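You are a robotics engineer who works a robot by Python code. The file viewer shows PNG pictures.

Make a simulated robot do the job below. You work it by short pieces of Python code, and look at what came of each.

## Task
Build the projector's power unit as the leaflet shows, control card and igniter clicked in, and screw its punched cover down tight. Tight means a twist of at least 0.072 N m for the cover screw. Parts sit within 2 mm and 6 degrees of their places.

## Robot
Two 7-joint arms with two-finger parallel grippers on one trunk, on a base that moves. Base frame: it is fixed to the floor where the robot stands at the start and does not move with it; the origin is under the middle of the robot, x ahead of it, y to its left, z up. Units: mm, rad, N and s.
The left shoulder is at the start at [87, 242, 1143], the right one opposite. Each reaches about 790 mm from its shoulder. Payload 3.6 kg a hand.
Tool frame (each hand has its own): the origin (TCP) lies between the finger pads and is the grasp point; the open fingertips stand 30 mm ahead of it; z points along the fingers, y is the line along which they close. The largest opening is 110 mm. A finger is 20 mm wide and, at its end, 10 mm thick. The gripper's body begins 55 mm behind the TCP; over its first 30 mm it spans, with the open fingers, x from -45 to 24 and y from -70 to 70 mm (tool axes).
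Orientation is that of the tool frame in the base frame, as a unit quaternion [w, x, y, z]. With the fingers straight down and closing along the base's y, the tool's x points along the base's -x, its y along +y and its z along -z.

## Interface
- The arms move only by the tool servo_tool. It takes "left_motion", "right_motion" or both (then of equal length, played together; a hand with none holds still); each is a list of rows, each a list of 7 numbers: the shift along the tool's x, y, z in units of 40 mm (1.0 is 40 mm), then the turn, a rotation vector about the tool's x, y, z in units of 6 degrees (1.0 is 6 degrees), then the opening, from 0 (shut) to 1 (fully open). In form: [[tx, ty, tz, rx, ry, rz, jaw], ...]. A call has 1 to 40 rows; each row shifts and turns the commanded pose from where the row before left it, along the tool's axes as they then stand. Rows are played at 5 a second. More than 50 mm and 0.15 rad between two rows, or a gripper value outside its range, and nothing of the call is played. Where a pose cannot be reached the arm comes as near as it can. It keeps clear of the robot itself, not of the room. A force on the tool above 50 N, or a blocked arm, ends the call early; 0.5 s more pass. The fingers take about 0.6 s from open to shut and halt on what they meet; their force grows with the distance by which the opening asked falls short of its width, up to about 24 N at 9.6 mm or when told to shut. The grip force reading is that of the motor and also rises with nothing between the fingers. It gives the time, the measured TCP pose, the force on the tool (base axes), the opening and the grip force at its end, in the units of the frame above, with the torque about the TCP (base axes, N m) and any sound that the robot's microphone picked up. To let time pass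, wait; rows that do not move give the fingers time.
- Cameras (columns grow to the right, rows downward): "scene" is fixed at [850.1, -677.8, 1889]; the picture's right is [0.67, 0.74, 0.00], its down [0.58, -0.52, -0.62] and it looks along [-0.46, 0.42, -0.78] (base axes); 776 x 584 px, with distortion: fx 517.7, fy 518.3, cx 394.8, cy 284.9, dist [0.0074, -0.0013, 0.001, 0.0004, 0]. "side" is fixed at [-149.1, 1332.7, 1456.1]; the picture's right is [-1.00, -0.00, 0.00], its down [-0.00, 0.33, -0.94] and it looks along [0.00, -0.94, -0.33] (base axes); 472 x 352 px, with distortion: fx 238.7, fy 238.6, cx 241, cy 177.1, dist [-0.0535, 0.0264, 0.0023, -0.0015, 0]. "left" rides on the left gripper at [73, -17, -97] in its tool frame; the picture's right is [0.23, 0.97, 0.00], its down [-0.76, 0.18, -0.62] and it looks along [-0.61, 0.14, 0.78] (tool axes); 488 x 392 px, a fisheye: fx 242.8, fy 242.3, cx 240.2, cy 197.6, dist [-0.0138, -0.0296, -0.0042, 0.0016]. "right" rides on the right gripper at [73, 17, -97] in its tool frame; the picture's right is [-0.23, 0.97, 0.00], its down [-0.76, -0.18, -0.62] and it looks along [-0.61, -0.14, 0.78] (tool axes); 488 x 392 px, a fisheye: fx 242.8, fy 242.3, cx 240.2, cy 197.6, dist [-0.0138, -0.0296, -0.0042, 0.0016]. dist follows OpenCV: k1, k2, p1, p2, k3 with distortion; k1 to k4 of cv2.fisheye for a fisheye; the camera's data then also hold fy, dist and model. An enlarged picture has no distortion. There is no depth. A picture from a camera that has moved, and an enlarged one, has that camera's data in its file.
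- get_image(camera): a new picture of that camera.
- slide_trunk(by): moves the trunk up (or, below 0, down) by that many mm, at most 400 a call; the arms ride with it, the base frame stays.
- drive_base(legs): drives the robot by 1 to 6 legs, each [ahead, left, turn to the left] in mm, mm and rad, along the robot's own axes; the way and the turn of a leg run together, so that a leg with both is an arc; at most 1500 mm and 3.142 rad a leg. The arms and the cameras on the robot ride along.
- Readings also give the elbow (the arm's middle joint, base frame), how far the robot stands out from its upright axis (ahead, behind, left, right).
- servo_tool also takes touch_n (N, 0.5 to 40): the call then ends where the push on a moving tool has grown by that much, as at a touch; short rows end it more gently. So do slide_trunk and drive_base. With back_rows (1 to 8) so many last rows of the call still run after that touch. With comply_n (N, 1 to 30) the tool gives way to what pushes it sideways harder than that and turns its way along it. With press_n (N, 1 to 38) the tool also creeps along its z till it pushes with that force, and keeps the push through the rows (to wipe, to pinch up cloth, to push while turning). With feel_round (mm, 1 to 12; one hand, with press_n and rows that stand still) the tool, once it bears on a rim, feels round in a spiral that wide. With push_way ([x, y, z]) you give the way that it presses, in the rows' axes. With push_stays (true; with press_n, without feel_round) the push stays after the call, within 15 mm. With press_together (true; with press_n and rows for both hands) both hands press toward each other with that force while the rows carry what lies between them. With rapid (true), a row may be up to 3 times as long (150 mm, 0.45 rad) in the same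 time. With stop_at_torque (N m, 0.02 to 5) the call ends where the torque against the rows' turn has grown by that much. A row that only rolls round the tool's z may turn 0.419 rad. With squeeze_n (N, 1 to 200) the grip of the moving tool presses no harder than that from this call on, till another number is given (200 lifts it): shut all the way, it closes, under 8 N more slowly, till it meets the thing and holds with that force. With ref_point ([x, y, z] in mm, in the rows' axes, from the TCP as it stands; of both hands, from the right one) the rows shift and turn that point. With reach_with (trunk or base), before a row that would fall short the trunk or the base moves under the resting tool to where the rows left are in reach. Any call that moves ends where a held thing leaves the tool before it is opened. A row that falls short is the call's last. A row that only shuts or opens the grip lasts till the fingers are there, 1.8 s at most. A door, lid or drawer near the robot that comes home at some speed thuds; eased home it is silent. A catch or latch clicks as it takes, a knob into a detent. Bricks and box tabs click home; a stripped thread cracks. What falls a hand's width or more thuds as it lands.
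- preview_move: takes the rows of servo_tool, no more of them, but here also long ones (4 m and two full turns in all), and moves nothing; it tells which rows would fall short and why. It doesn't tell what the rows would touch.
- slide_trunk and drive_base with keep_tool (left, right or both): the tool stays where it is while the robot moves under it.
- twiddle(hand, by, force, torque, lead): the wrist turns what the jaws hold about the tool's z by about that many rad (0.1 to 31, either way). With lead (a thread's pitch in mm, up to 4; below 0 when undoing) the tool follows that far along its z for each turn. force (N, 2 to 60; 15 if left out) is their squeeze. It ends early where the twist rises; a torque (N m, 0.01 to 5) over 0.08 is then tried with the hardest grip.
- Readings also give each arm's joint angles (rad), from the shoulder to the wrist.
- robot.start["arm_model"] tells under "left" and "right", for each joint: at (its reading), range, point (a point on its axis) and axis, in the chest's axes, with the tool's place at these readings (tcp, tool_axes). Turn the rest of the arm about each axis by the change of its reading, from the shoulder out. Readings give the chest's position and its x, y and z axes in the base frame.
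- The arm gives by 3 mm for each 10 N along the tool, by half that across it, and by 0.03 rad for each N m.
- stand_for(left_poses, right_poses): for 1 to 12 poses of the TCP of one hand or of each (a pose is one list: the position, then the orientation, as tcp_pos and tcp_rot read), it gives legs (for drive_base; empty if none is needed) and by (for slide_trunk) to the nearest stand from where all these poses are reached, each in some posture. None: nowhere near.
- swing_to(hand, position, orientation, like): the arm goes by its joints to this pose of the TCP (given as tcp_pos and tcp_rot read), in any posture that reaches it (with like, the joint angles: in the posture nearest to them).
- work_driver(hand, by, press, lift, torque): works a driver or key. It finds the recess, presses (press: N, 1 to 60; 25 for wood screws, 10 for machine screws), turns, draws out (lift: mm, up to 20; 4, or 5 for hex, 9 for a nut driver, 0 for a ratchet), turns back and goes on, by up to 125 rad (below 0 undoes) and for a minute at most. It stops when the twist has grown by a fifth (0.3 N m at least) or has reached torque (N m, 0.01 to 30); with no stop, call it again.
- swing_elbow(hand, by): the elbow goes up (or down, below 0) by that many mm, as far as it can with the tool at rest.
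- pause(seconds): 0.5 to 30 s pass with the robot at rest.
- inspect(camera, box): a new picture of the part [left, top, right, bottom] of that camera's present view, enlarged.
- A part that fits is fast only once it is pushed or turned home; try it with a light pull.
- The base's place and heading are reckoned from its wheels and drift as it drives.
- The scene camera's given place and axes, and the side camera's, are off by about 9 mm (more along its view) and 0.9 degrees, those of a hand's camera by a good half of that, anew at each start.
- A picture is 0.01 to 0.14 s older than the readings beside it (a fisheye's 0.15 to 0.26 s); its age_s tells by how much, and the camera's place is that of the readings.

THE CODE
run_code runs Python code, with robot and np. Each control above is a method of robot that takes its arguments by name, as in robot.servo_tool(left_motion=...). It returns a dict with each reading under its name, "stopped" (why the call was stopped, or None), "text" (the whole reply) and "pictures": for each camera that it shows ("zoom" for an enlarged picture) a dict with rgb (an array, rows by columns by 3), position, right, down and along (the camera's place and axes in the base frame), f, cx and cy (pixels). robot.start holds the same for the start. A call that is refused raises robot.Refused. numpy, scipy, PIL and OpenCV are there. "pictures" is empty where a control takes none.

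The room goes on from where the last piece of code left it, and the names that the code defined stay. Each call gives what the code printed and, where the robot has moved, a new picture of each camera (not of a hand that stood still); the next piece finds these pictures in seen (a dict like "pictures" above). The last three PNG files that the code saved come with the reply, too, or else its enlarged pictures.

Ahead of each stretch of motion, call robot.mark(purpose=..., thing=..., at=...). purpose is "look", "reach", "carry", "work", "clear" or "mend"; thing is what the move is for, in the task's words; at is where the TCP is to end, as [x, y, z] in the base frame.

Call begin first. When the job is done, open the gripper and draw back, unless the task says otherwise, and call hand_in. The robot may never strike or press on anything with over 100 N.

Request:
begin()

```text
The code runs in /workdir/runs/start0.
time: 0.0
left_tcp_pos: [441.2, 172.5, 1164.9]
left_tcp_rot: [0.001, 0.0, 1.0, 0.001]
left_force: [0.0, -0.4, 0.0]
left_wrist_torque: [-0.01, -0.01, -0.02]
left_finger_gap: 109.9
left_gripper_force: 0.0
left_joint angles: [2.428, 0.686, -1.738, 1.806, 2.857, -2.114, 1.841]
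left_elbow: [296.8, 417.4, 1300.7]
right_tcp_pos: [370.8, -178.6, 1123.2]
right_tcp_rot: [0.0, 0.0, 1.0, -0.001]
right_force: [0.3, -0.1, 0.0]
right_wrist_torque: [-0.01, -0.01, 0.01]
right_finger_gap: 110.0
right_gripper_force: 0.0
right_joint angles: [2.189, 0.824, -1.44, 2.152, -1.854, 2.21, -2.525]
right_elbow: [296.7, -450.8, 1243.5]
trunk travel left (down, up): [-259.0, 504.0]
robot x, y, heading: [1.8, 1.4, -0.0]
stands out: [496.0, 270.0, 484.0, 516.0]
chest position: [66.8, -0.3, 1145.9]
chest axes: [[0.9824, 0.0, -0.1869], [0.0, 1.0, 0.0], [0.1869, 0.0, 0.9824]]
at 0 s; pictures: scene, right, left, side
```

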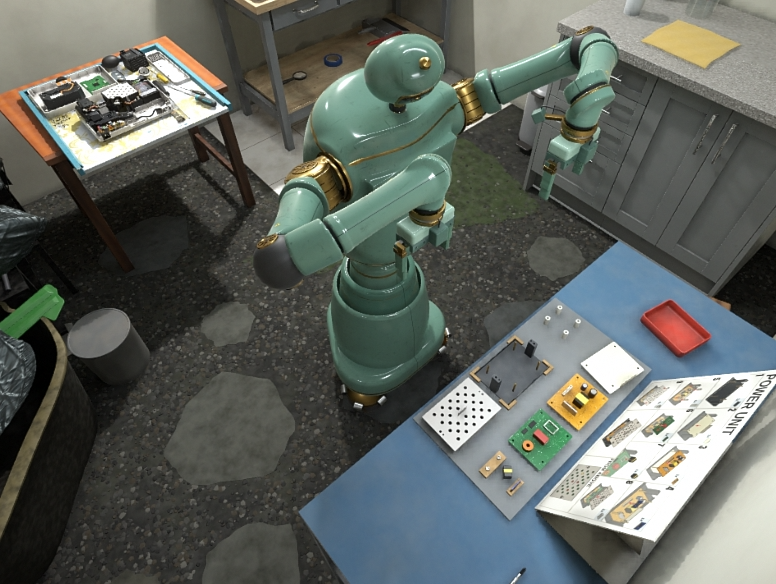

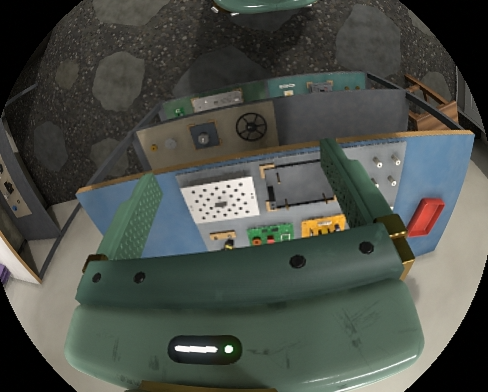

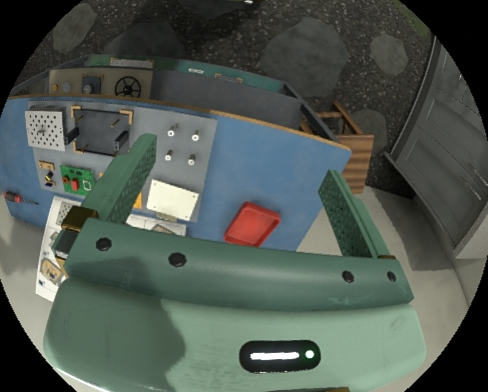

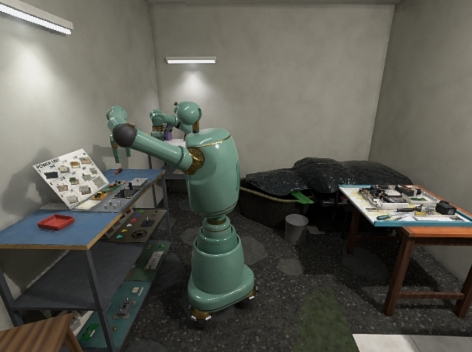

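```python
import cv2, PIL.Image as Im
print(robot.start.keys())
print(robot.start['arm_model'])
def save(p,name):
    Im.fromarray(p['rgb'] if isinstance(p,dict) else p).save(name)
r=robot.inspect(camera='scene',box=[530,360,776,560]); print(r['text']); z1=r['pictures']['zoom']; print({k:(v if k!='rgb' else v.shape) for k,v in z1.items()})
save(z1,'a.png')
r=robot.inspect(camera='scene',box=[410,290,660,530]); z2=r['pictures']['zoom']; save(z2,'b.png')
r=robot.inspect(camera='side',box=[25,140,115,215]); z3=r['pictures']['zoom']; save(z3,'c.png')
```

```text
dict_keys(['stopped', 'text', 'time', 'left_tcp_pos', 'left_tcp_rot', 'left_force', 'left_wrist_torque', 'left_finger_gap', 'left_gripper_force', 'left_joint angles', 'left_elbow', 'right_tcp_pos', 'right_tcp_rot', 'right_force', 'right_wrist_torque', 'right_finger_gap', 'right_gripper_force', 'right_joint angles', 'right_elbow', 'trunk travel left (down, up)', 'robot x, y, heading', 'stands out', 'chest position', 'chest axes', 'pictures', 'arm_model'])
{'left': {'at': [2.4274, 0.68504, -1.7387, 1.80624, 2.85658, -2.11342, 1.84202], 'range': [[-1.15192, 2.96706], [-0.40143, 2.56563], [-2.56563, 2.56563], [0.03491, 2.51327], [-2.86234, 2.86234], [-2.86234, 2.86234], [-3.00197, 3.00197]], 'point': [[19.3, 173.7, 0.2], [19.3, 241.7, 0.2], [66.8, 300.9, 55.0], [193.1, 416.9, 193.4], [248.1, 347.6, 232.4], [326.7, 173.3, 274.6], [337.0, 173.3, 220.6]], 'axis': [[0.0, -1.0, 0.0], [-0.756, 0.0, 0.6545], [-0.5069, -0.6327, -0.5855], [0.6762, 0.1294, -0.7252], [-0.4016, 0.89, -0.2157], [-0.9132, 0.2312, 0.3355], [-0.1868, -0.0001, 0.9824]], 'slides': [False, False, False, False, False, False, False], 'tcp': [362.2, 173.3, 87.9], 'tool_axes': [[-0.9824, -0.0008, -0.1868], [-0.0008, 1.0, -0.0001], [0.1868, 0.0001, -0.9824]]},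 'right': {'at': [2.18829, 0.82345, -1.44042, 2.15251, -1.85424, 2.20871, -2.52532], 'range': [[-1.15192, 2.96706], [-0.40143, 2.56563], [-2.56563, 2.56563], [0.03491, 2.51327], [-2.86234, 2.86234], [-2.86234, 2.86234], [-3.00197, 3.00197]], 'point': [[19.3, -173.7, 0.2], [19.3, -241.7, 0.2], [71.2, -310.4, 37.0], [207.2, -450.9, 138.4], [240.8, -368.9, 177.1], [265.9, -179.7, 221.1], [276.1, -179.7, 167.0]], 'axis': [[0.0, -1.0, 0.0], [0.5794, 0.0, -0.815], [0.5539, -0.7335, 0.3938], [-0.6523, -0.0884, 0.7528], [0.1279, 0.9661, 0.2243], [-0.3992, 0.7063, -0.5846], [0.1862, 0.0001, -0.9825]], 'slides': [False, False, False, False, False, False, False], 'tcp': [301.2, -179.7, 34.4], 'tool_axes': [[-0.9825, -0.0008, -0.1862], [-0.0008, 1.0, 0.0], [0.1862, 0.0001, -0.9825]]}}
2.93 times; it has an f, cx and cy of its own
{'position': array([ 850.1, -677.8, 1889. ]), 'right': array([0.6704, 0.742 , 0.    ]), 'down': array([ 0.5798, -0.5239, -0.624 ]), 'along': array([-0.463 ,  0.4184, -0.7814]), 'f': 1516.3, 'cx': -364.8, 'cy': -217.9, 'age_s': 0.113, 'rgb': (584, 776, 3)}
at 0 s; pictures: a.png, b.png, c.png
```

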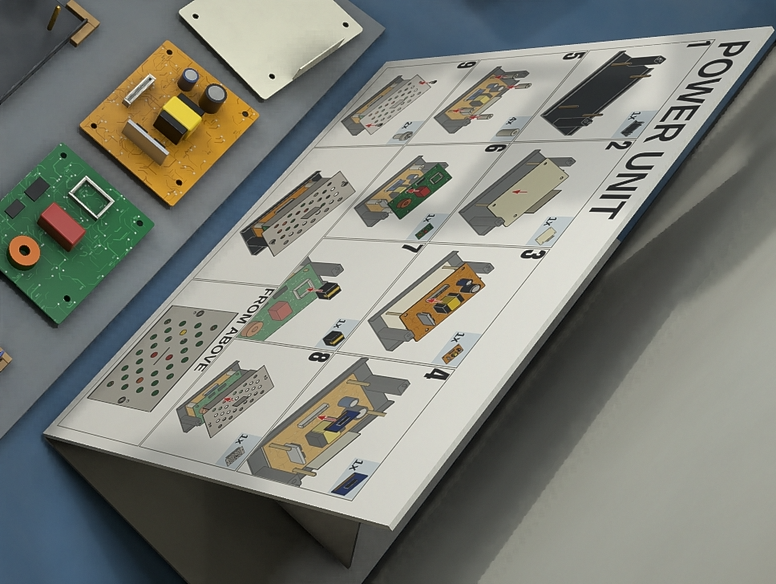

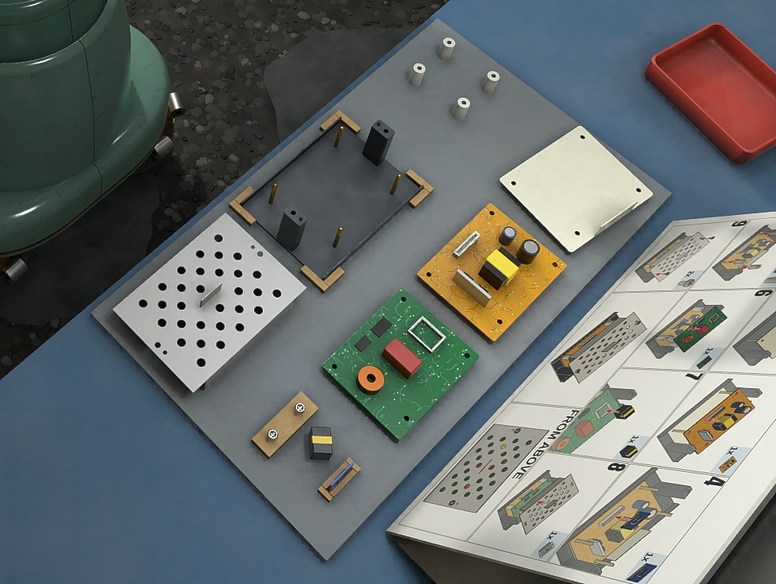

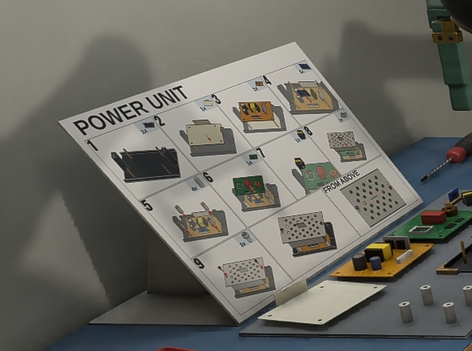

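```python
def camR(p): return np.array([p['right'],p['down'],p['along']],float)
def proj(p,X):
    X=np.asarray(X,float); c=(X-p['position'])@camR(p).T
    return np.stack([p['f']*c[...,0]/c[...,2]+p['cx'],p['f']*c[...,1]/c[...,2]+p['cy']],-1)
def ray(p,uv):
    uv=np.asarray(uv,float)
    d=np.stack([(uv[...,0]-p['cx'])/p['f'],(uv[...,1]-p['cy'])/p['f'],np.ones(uv.shape[:-1])],-1)@camR(p)
    return d/np.linalg.norm(d,axis=-1,keepdims=True)
def onz(p,uv,z):
    d=ray(p,uv); t=(z-p['position'][2])/d[...,2]
    return p['position']+d*t[...,None]
def zoom(cam,box):
    return robot.inspect(camera=cam,box=[int(round(b)) for b in box])['pictures']['zoom']
def tri(obs):
    A=np.zeros((3,3));b=np.zeros(3)
    for p,uv in obs:
        d=ray(p,uv);M=np.eye(3)-np.outer(d,d);A+=M;b+=M@p['position']
    X=np.linalg.solve(A,b)
    return X,[float(np.linalg.norm(np.cross(X-p['position'],ray(p,uv)))) for p,uv in obs]
tiles=[]
for y in range(280,584-40,75):
    for x in range(400,776-50,100):
        x0=min(x,776-128);y0=min(y,584-96)
        tiles.append(zoom('scene',[x0,y0,x0+128,y0+96]))
def render(tiles,X):
    out=np.zeros(X.shape[:2]+(3,));W=np.zeros(X.shape[:2])
    for t in tiles:
        uv=proj(t,X).astype(np.float32);h,w=t['rgb'].shape[:2]
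        wt=np.clip(np.minimum(np.minimum(uv[...,0],w-1-uv[...,0]),np.minimum(uv[...,1],h-1-uv[...,1])),0,40)
        if wt.max()<=0: continue
        out+=cv2.remap(t['rgb'],uv[...,0],uv[...,1],cv2.INTER_CUBIC)*wt[...,None];W+=wt
    return np.clip(out/np.maximum(W,1e-6)[...,None],0,255).astype(np.uint8)
cs=[tri([(z1,a),(z3,b)]) for a,b in [((772,27),(59,122)),((390,527),(296,42)),((43,433),(424,203)),((387,63),(240,322))]]
for c in cs: print(c)
src=np.float32([(772,27),(390,527),(43,433),(387,63)])
Wd,Hd=2000,1400
H=cv2.getPerspectiveTransform(np.float32([(0,0),(Wd,0),(Wd,Hd),(0,Hd)]),src)
g=np.stack(np.meshgrid(np.arange(Wd),np.arange(Hd)),-1).astype(np.float32)
uv=cv2.perspectiveTransform(g,H)
leaf=render(tiles,z1['position']+ray(z1,uv)*1000)
save(leaf[100:1000,:1000],'a.png');save(leaf[100:1000,1000:],'b.png');save(leaf[900:,:],'c.png')
```

```text
(array([ 973.40576304,  128.74787668, 1093.92996145]), [4.19896181505143, 4.198961815051391])
(array([ 966.66114006, -289.02300451, 1096.61902991]), [3.821110063499235, 3.8211100634991917])
(array([ 818.49093604, -283.0535332 ,  838.82959837]), [2.5722391761979395, 2.5722391761980354])
(array([825.3683909 , 130.8772233 , 839.48974261]), [3.0214065189664834, 3.021406518966359])
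at 0 s; pictures: a.png, b.png, c.png
```

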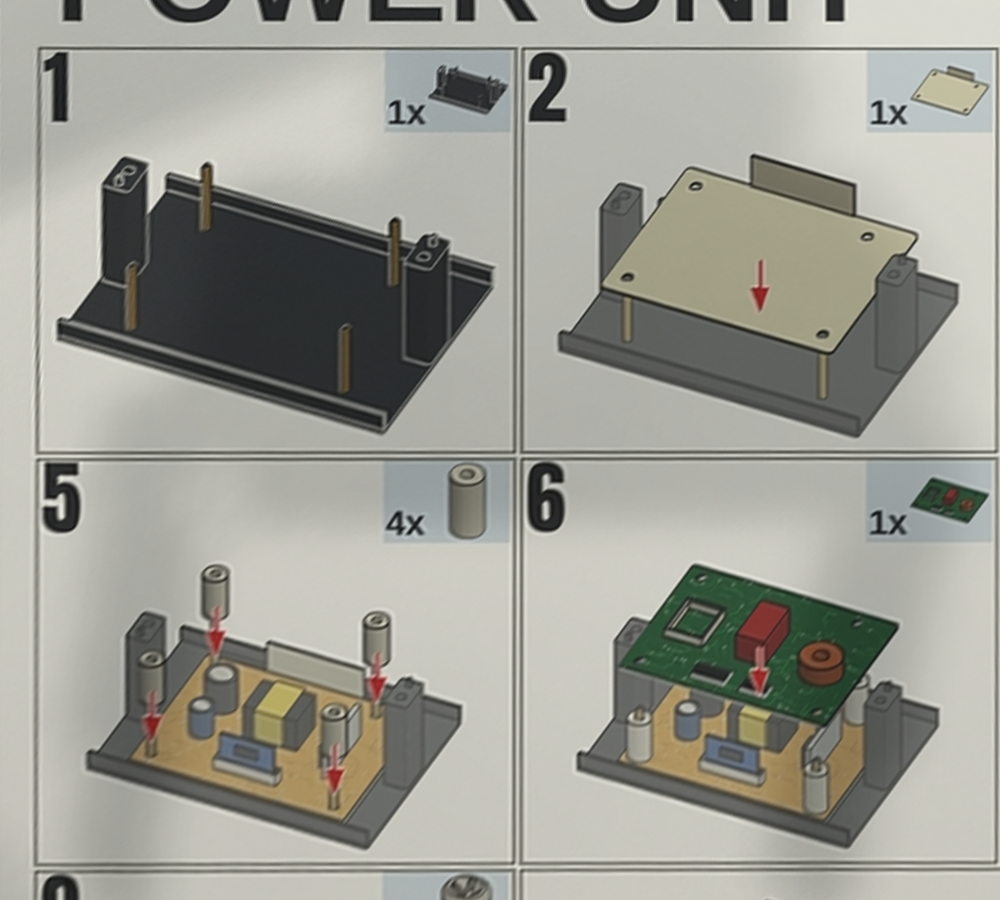

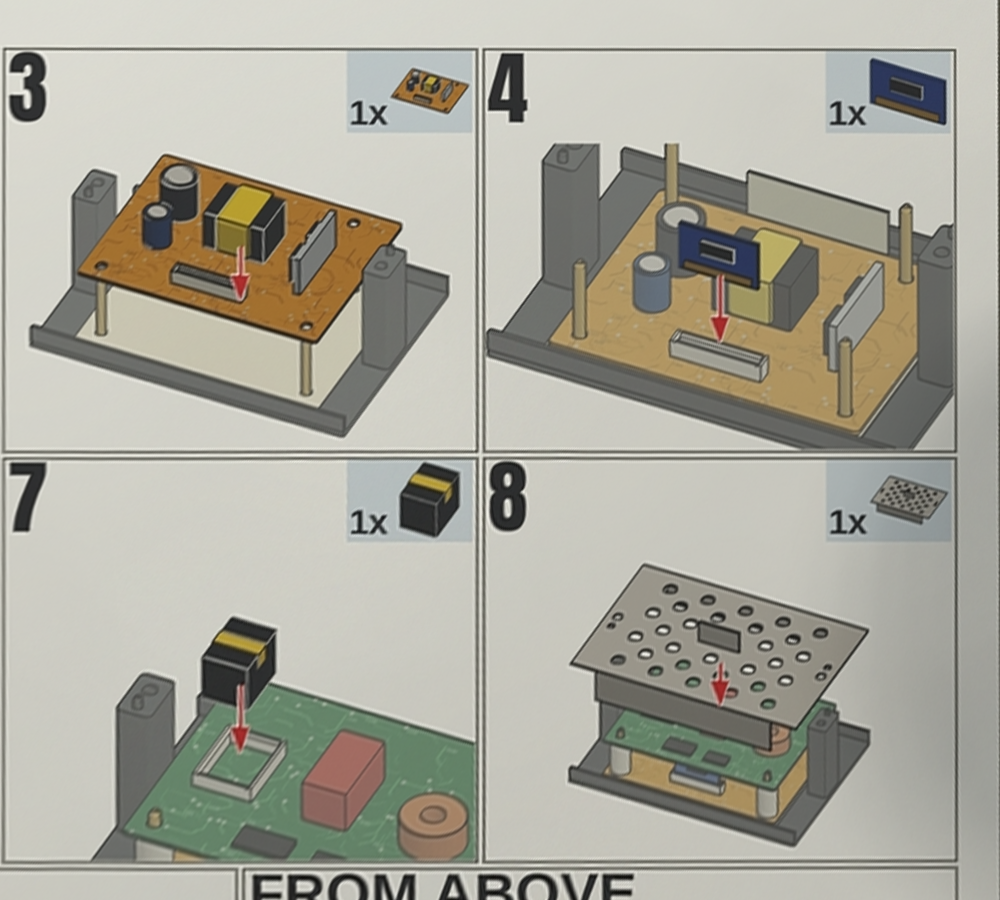

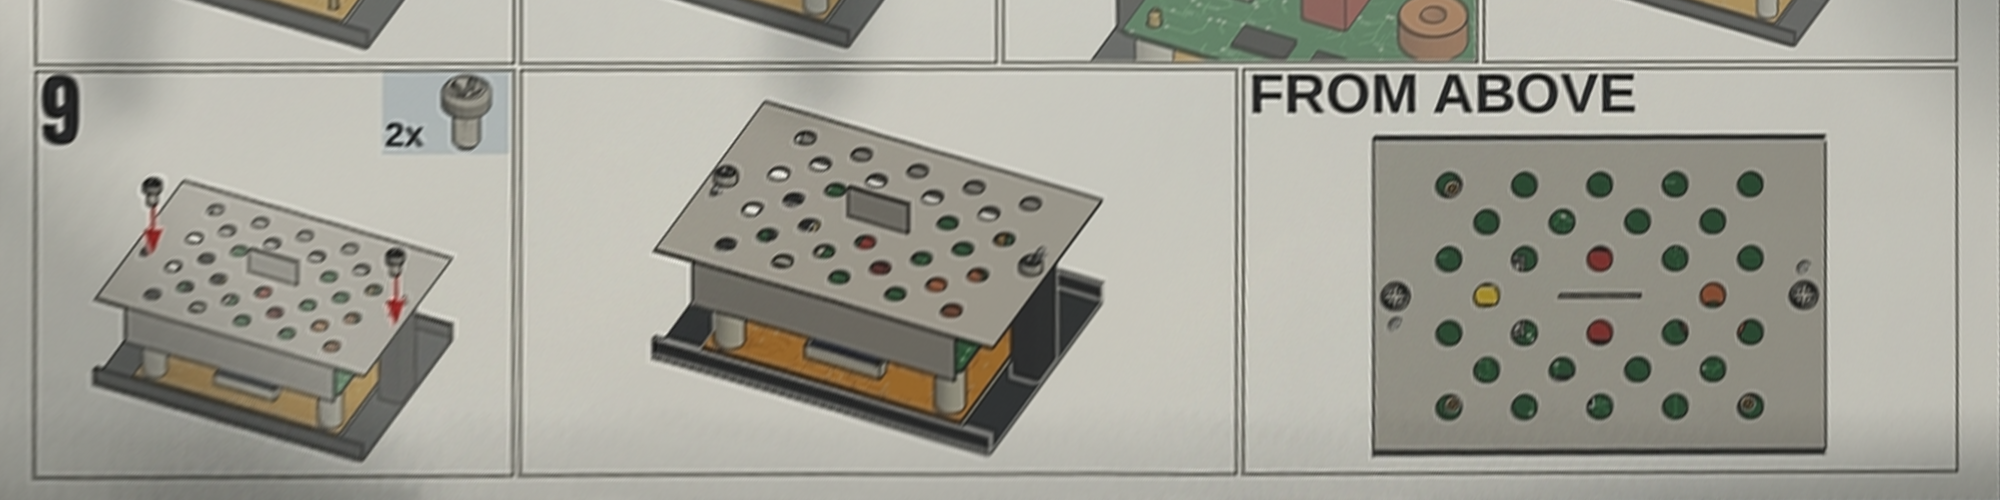

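```python
S={}
S['ch']=zoom('scene',[450,322,578,418]);save(S['ch'],'a.png')
S['sm']=zoom('scene',[460,410,588,506]);save(S['sm'],'b.png')
S['or']=zoom('scene',[530,335,658,431]);save(S['or'],'c.png')
```

```text
at 0 s; pictures: a.png, b.png, c.png
```

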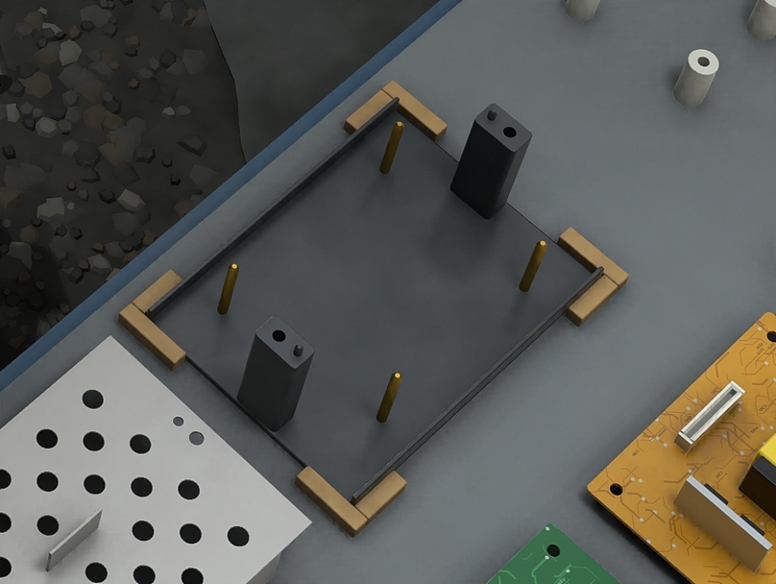

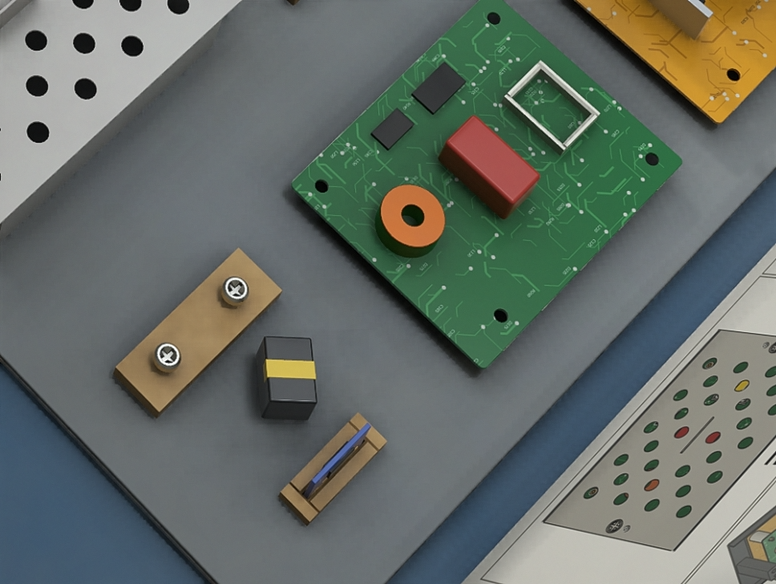

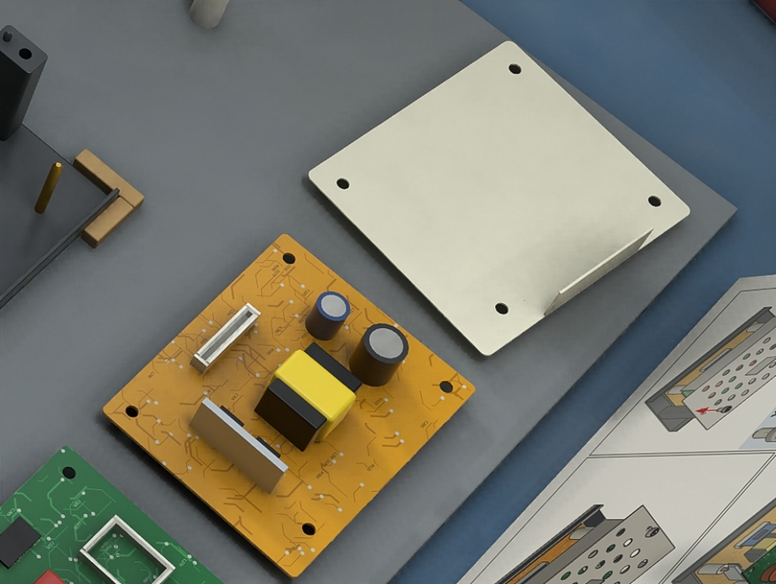

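```python
S['cv']=zoom('scene',[400,365,528,461]);save(S['cv'],'a.png')
S['sp']=zoom('scene',[510,285,638,381]);save(S['sp'],'b.png')
S['side']=zoom('side',[72,165,152,225]);save(cv2.resize(S['side']['rgb'],None,fx=2.5,fy=2.5,interpolation=cv2.INTER_CUBIC),'c.png')
```

```text
at 0 s; pictures: a.png, b.png, c.png
```

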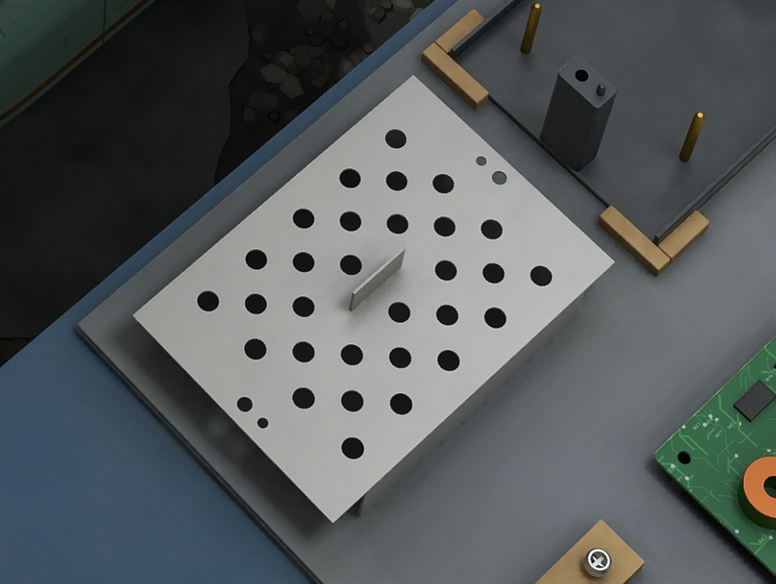

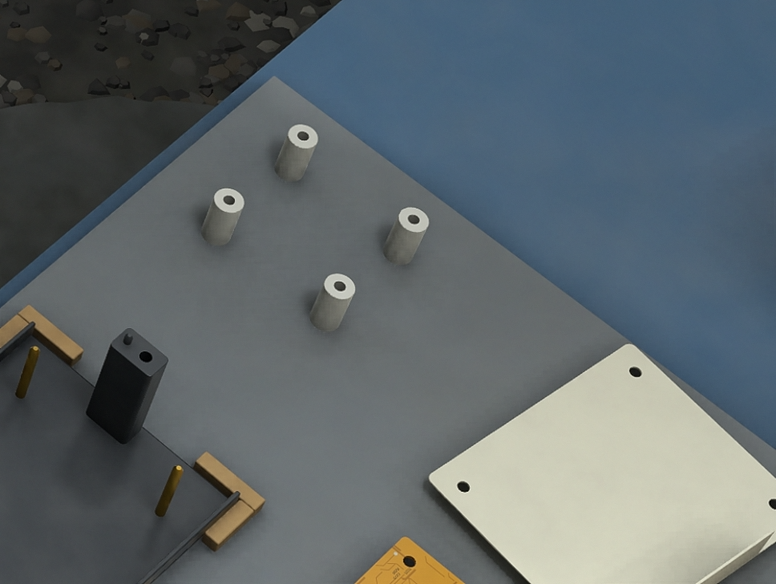

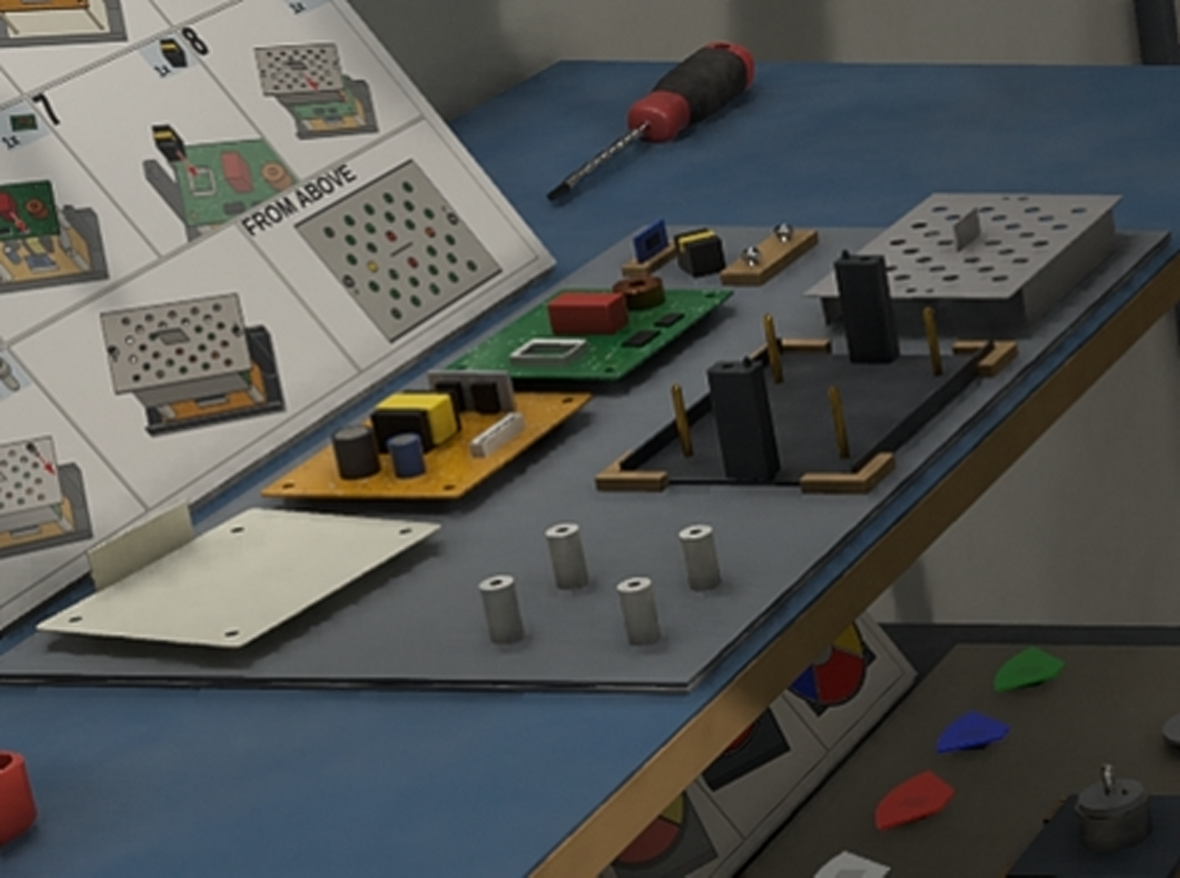

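```python
def up(p,name,k=2):
    save(cv2.resize(p['rgb'],None,fx=k,fy=k,interpolation=cv2.INTER_CUBIC),name)
S['r0']=zoom('right',[250,145,350,225]);up(S['r0'],'a.png')
S['l0']=zoom('left',[55,90,155,170]);up(S['l0'],'b.png')
S['l1']=zoom('left',[0,145,100,225]);up(S['l1'],'c.png')
for k in ['r0','l0']: print({a:b for a,b in S[k].items() if a!='rgb'})
for k,p in robot.start['pictures'].items(): print(k,{a:b for a,b in p.items() if a!='rgb'})
```

```text
{'position': array([ 296.4, -164.6, 1219.6]), 'right': array([ 0.2257,  0.9742, -0.0011]), 'down': array([ 0.7628, -0.176 ,  0.6222]), 'along': array([ 0.6059, -0.1412, -0.7829]), 'f': 1068.2, 'cx': -43.5, 'cy': 306.0, 'age_s': 0.232}
{'position': array([ 367.2,  155.7, 1263.3]), 'right': array([-0.2285,  0.9736,  0.001 ]), 'down': array([0.7625, 0.1784, 0.6219]), 'along': array([ 0.6053,  0.1429, -0.783 ]), 'f': 649.6, 'cx': 727.2, 'cy': 494.5, 'age_s': 0.195}
scene {'position': array([ 850.1, -677.8, 1889. ]), 'right': array([0.6704, 0.742 , 0.    ]), 'down': array([ 0.5798, -0.5239, -0.624 ]), 'along': array([-0.463 ,  0.4184, -0.7814]), 'f': 517.7, 'cx': 394.8, 'cy': 284.9, 'fy': 518.3, 'dist': array([ 0.0074, -0.0013,  0.001 ,  0.0004,  0.    ]), 'model': 'radial', 'age_s': 0.113}
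right {'position': array([ 296.4, -164.6, 1219.6]), 'right': array([ 0.2257,  0.9742, -0.0011]), 'down': array([ 0.7628, -0.176 ,  0.6222]), 'along': array([ 0.6059, -0.1412, -0.7829]), 'f': 242.8, 'cx': 240.2, 'cy': 197.6, 'fy': 242.3, 'dist': array([-0.0138, -0.0296, -0.0042,  0.0016]), 'model': 'fisheye', 'age_s': 0.232}
left {'position': array([ 367.2,  155.7, 1263.3]), 'right': array([-0.2285,  0.9736,  0.001 ]), 'down': array([0.7625, 0.1784, 0.6219]), 'along': array([ 0.6053,  0.1429, -0.783 ]), 'f': 242.8, 'cx': 240.2, 'cy': 197.6, 'fy': 242.3, 'dist': array([-0.0138, -0.0296, -0.0042,  0.0016]), 'model': 'fisheye', 'age_s': 0.195}
side {'position': array([-149.1, 1332.7, 1456.1]), 'right': array([-1.    , -0.0032,  0.    ]), 'down': array([-0.0011,  0.3328, -0.943 ]), 'along': array([ 0.0031, -0.943 , -0.3328]), 'f': 238.7, 'cx': 241.0, 'cy': 177.1, 'fy': 238.6, 'dist': array([-0.0535,  0.0264,  0.0023, -0.0015,  0.    ]), 'model': 'radial', 'age_s': 0.118}
at 0 s; pictures: a.png, b.png, c.png
```

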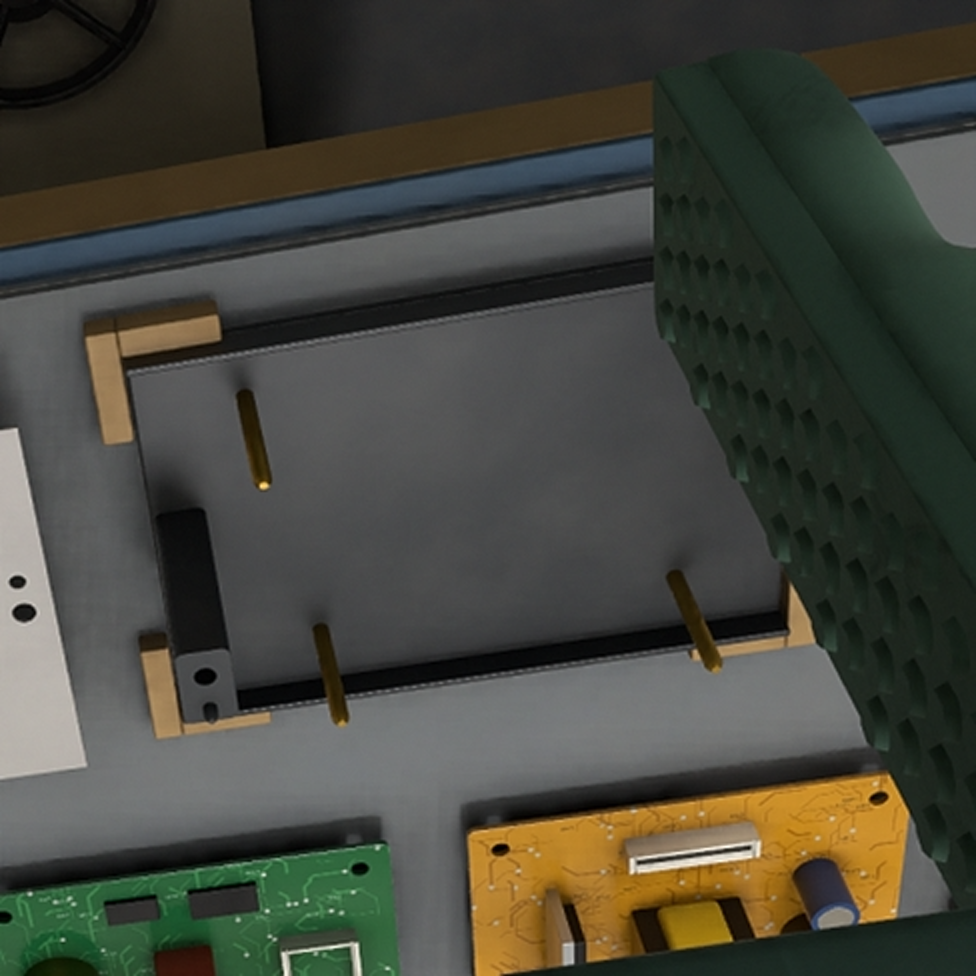

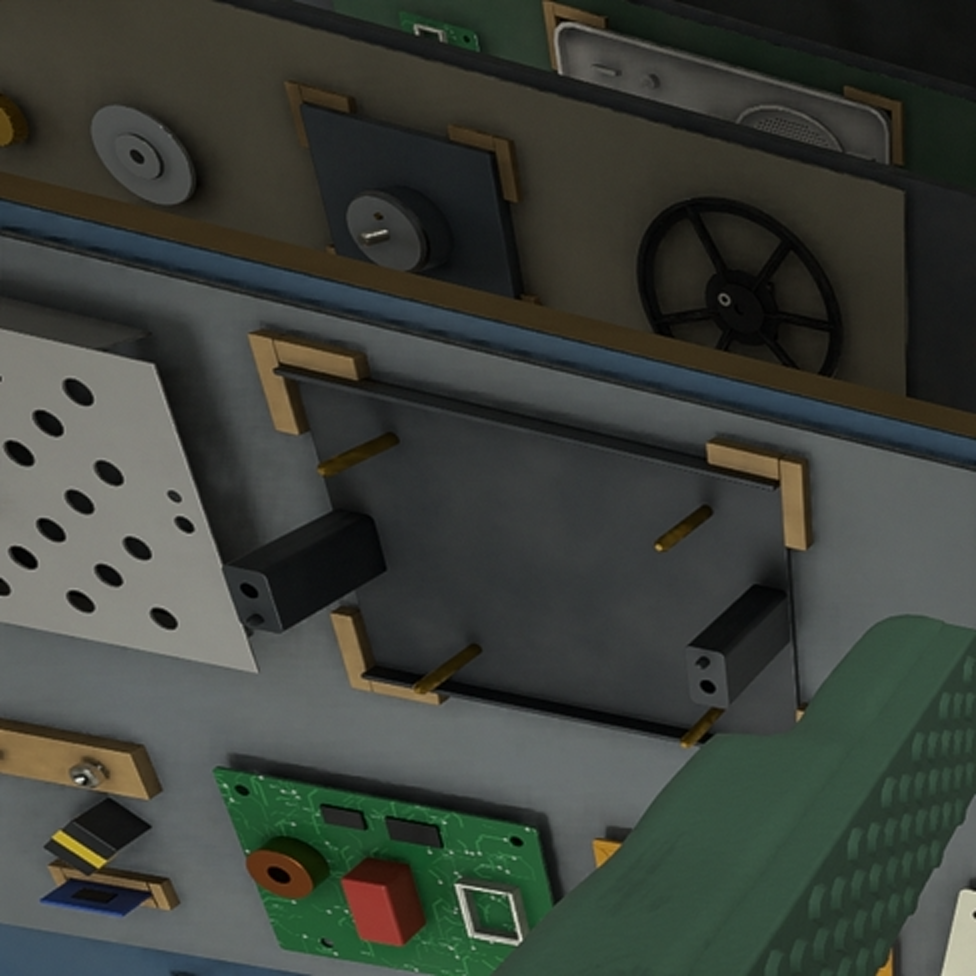

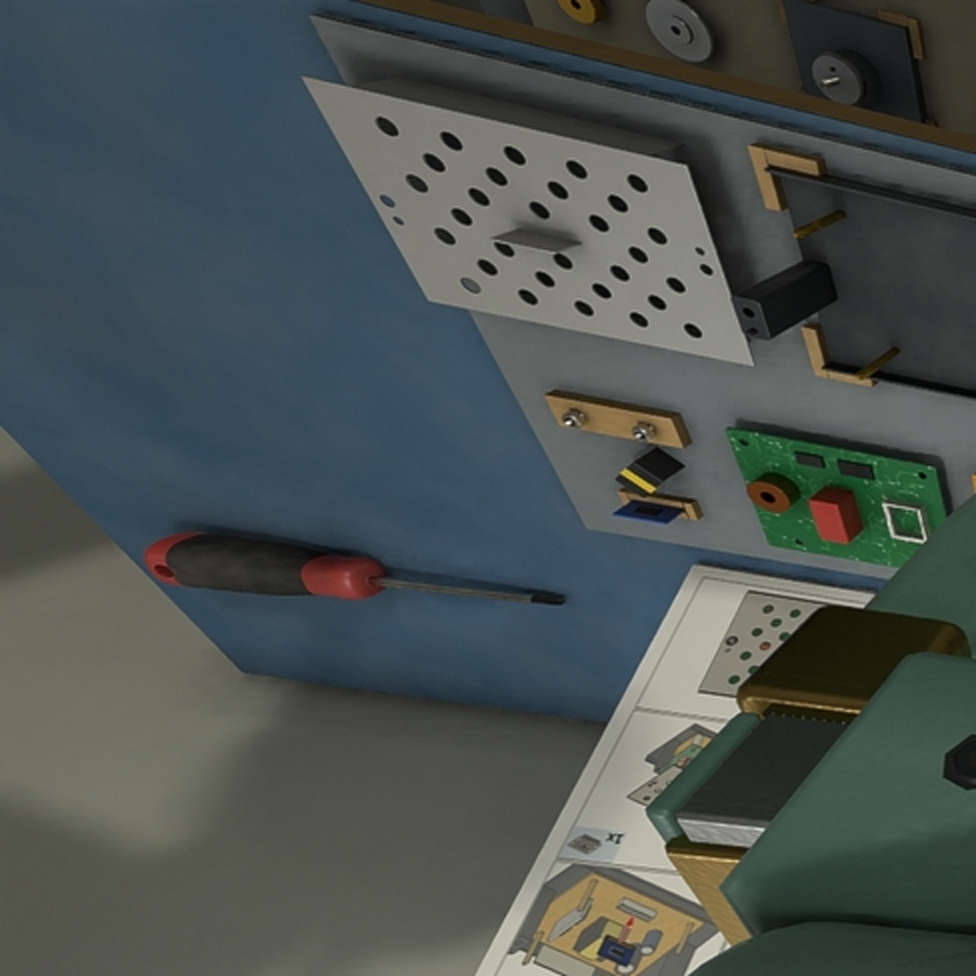

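```python
S['r1']=zoom('right',[175,170,275,250]);up(S['r1'],'a.png')
S['l2']=zoom('left',[125,118,230,223]);up(S['l2'],'b.png')
S['r2']=zoom('right',[345,130,425,210]);up(S['r2'],'c.png')
```

```text
at 0 s; pictures: a.png, b.png, c.png
```

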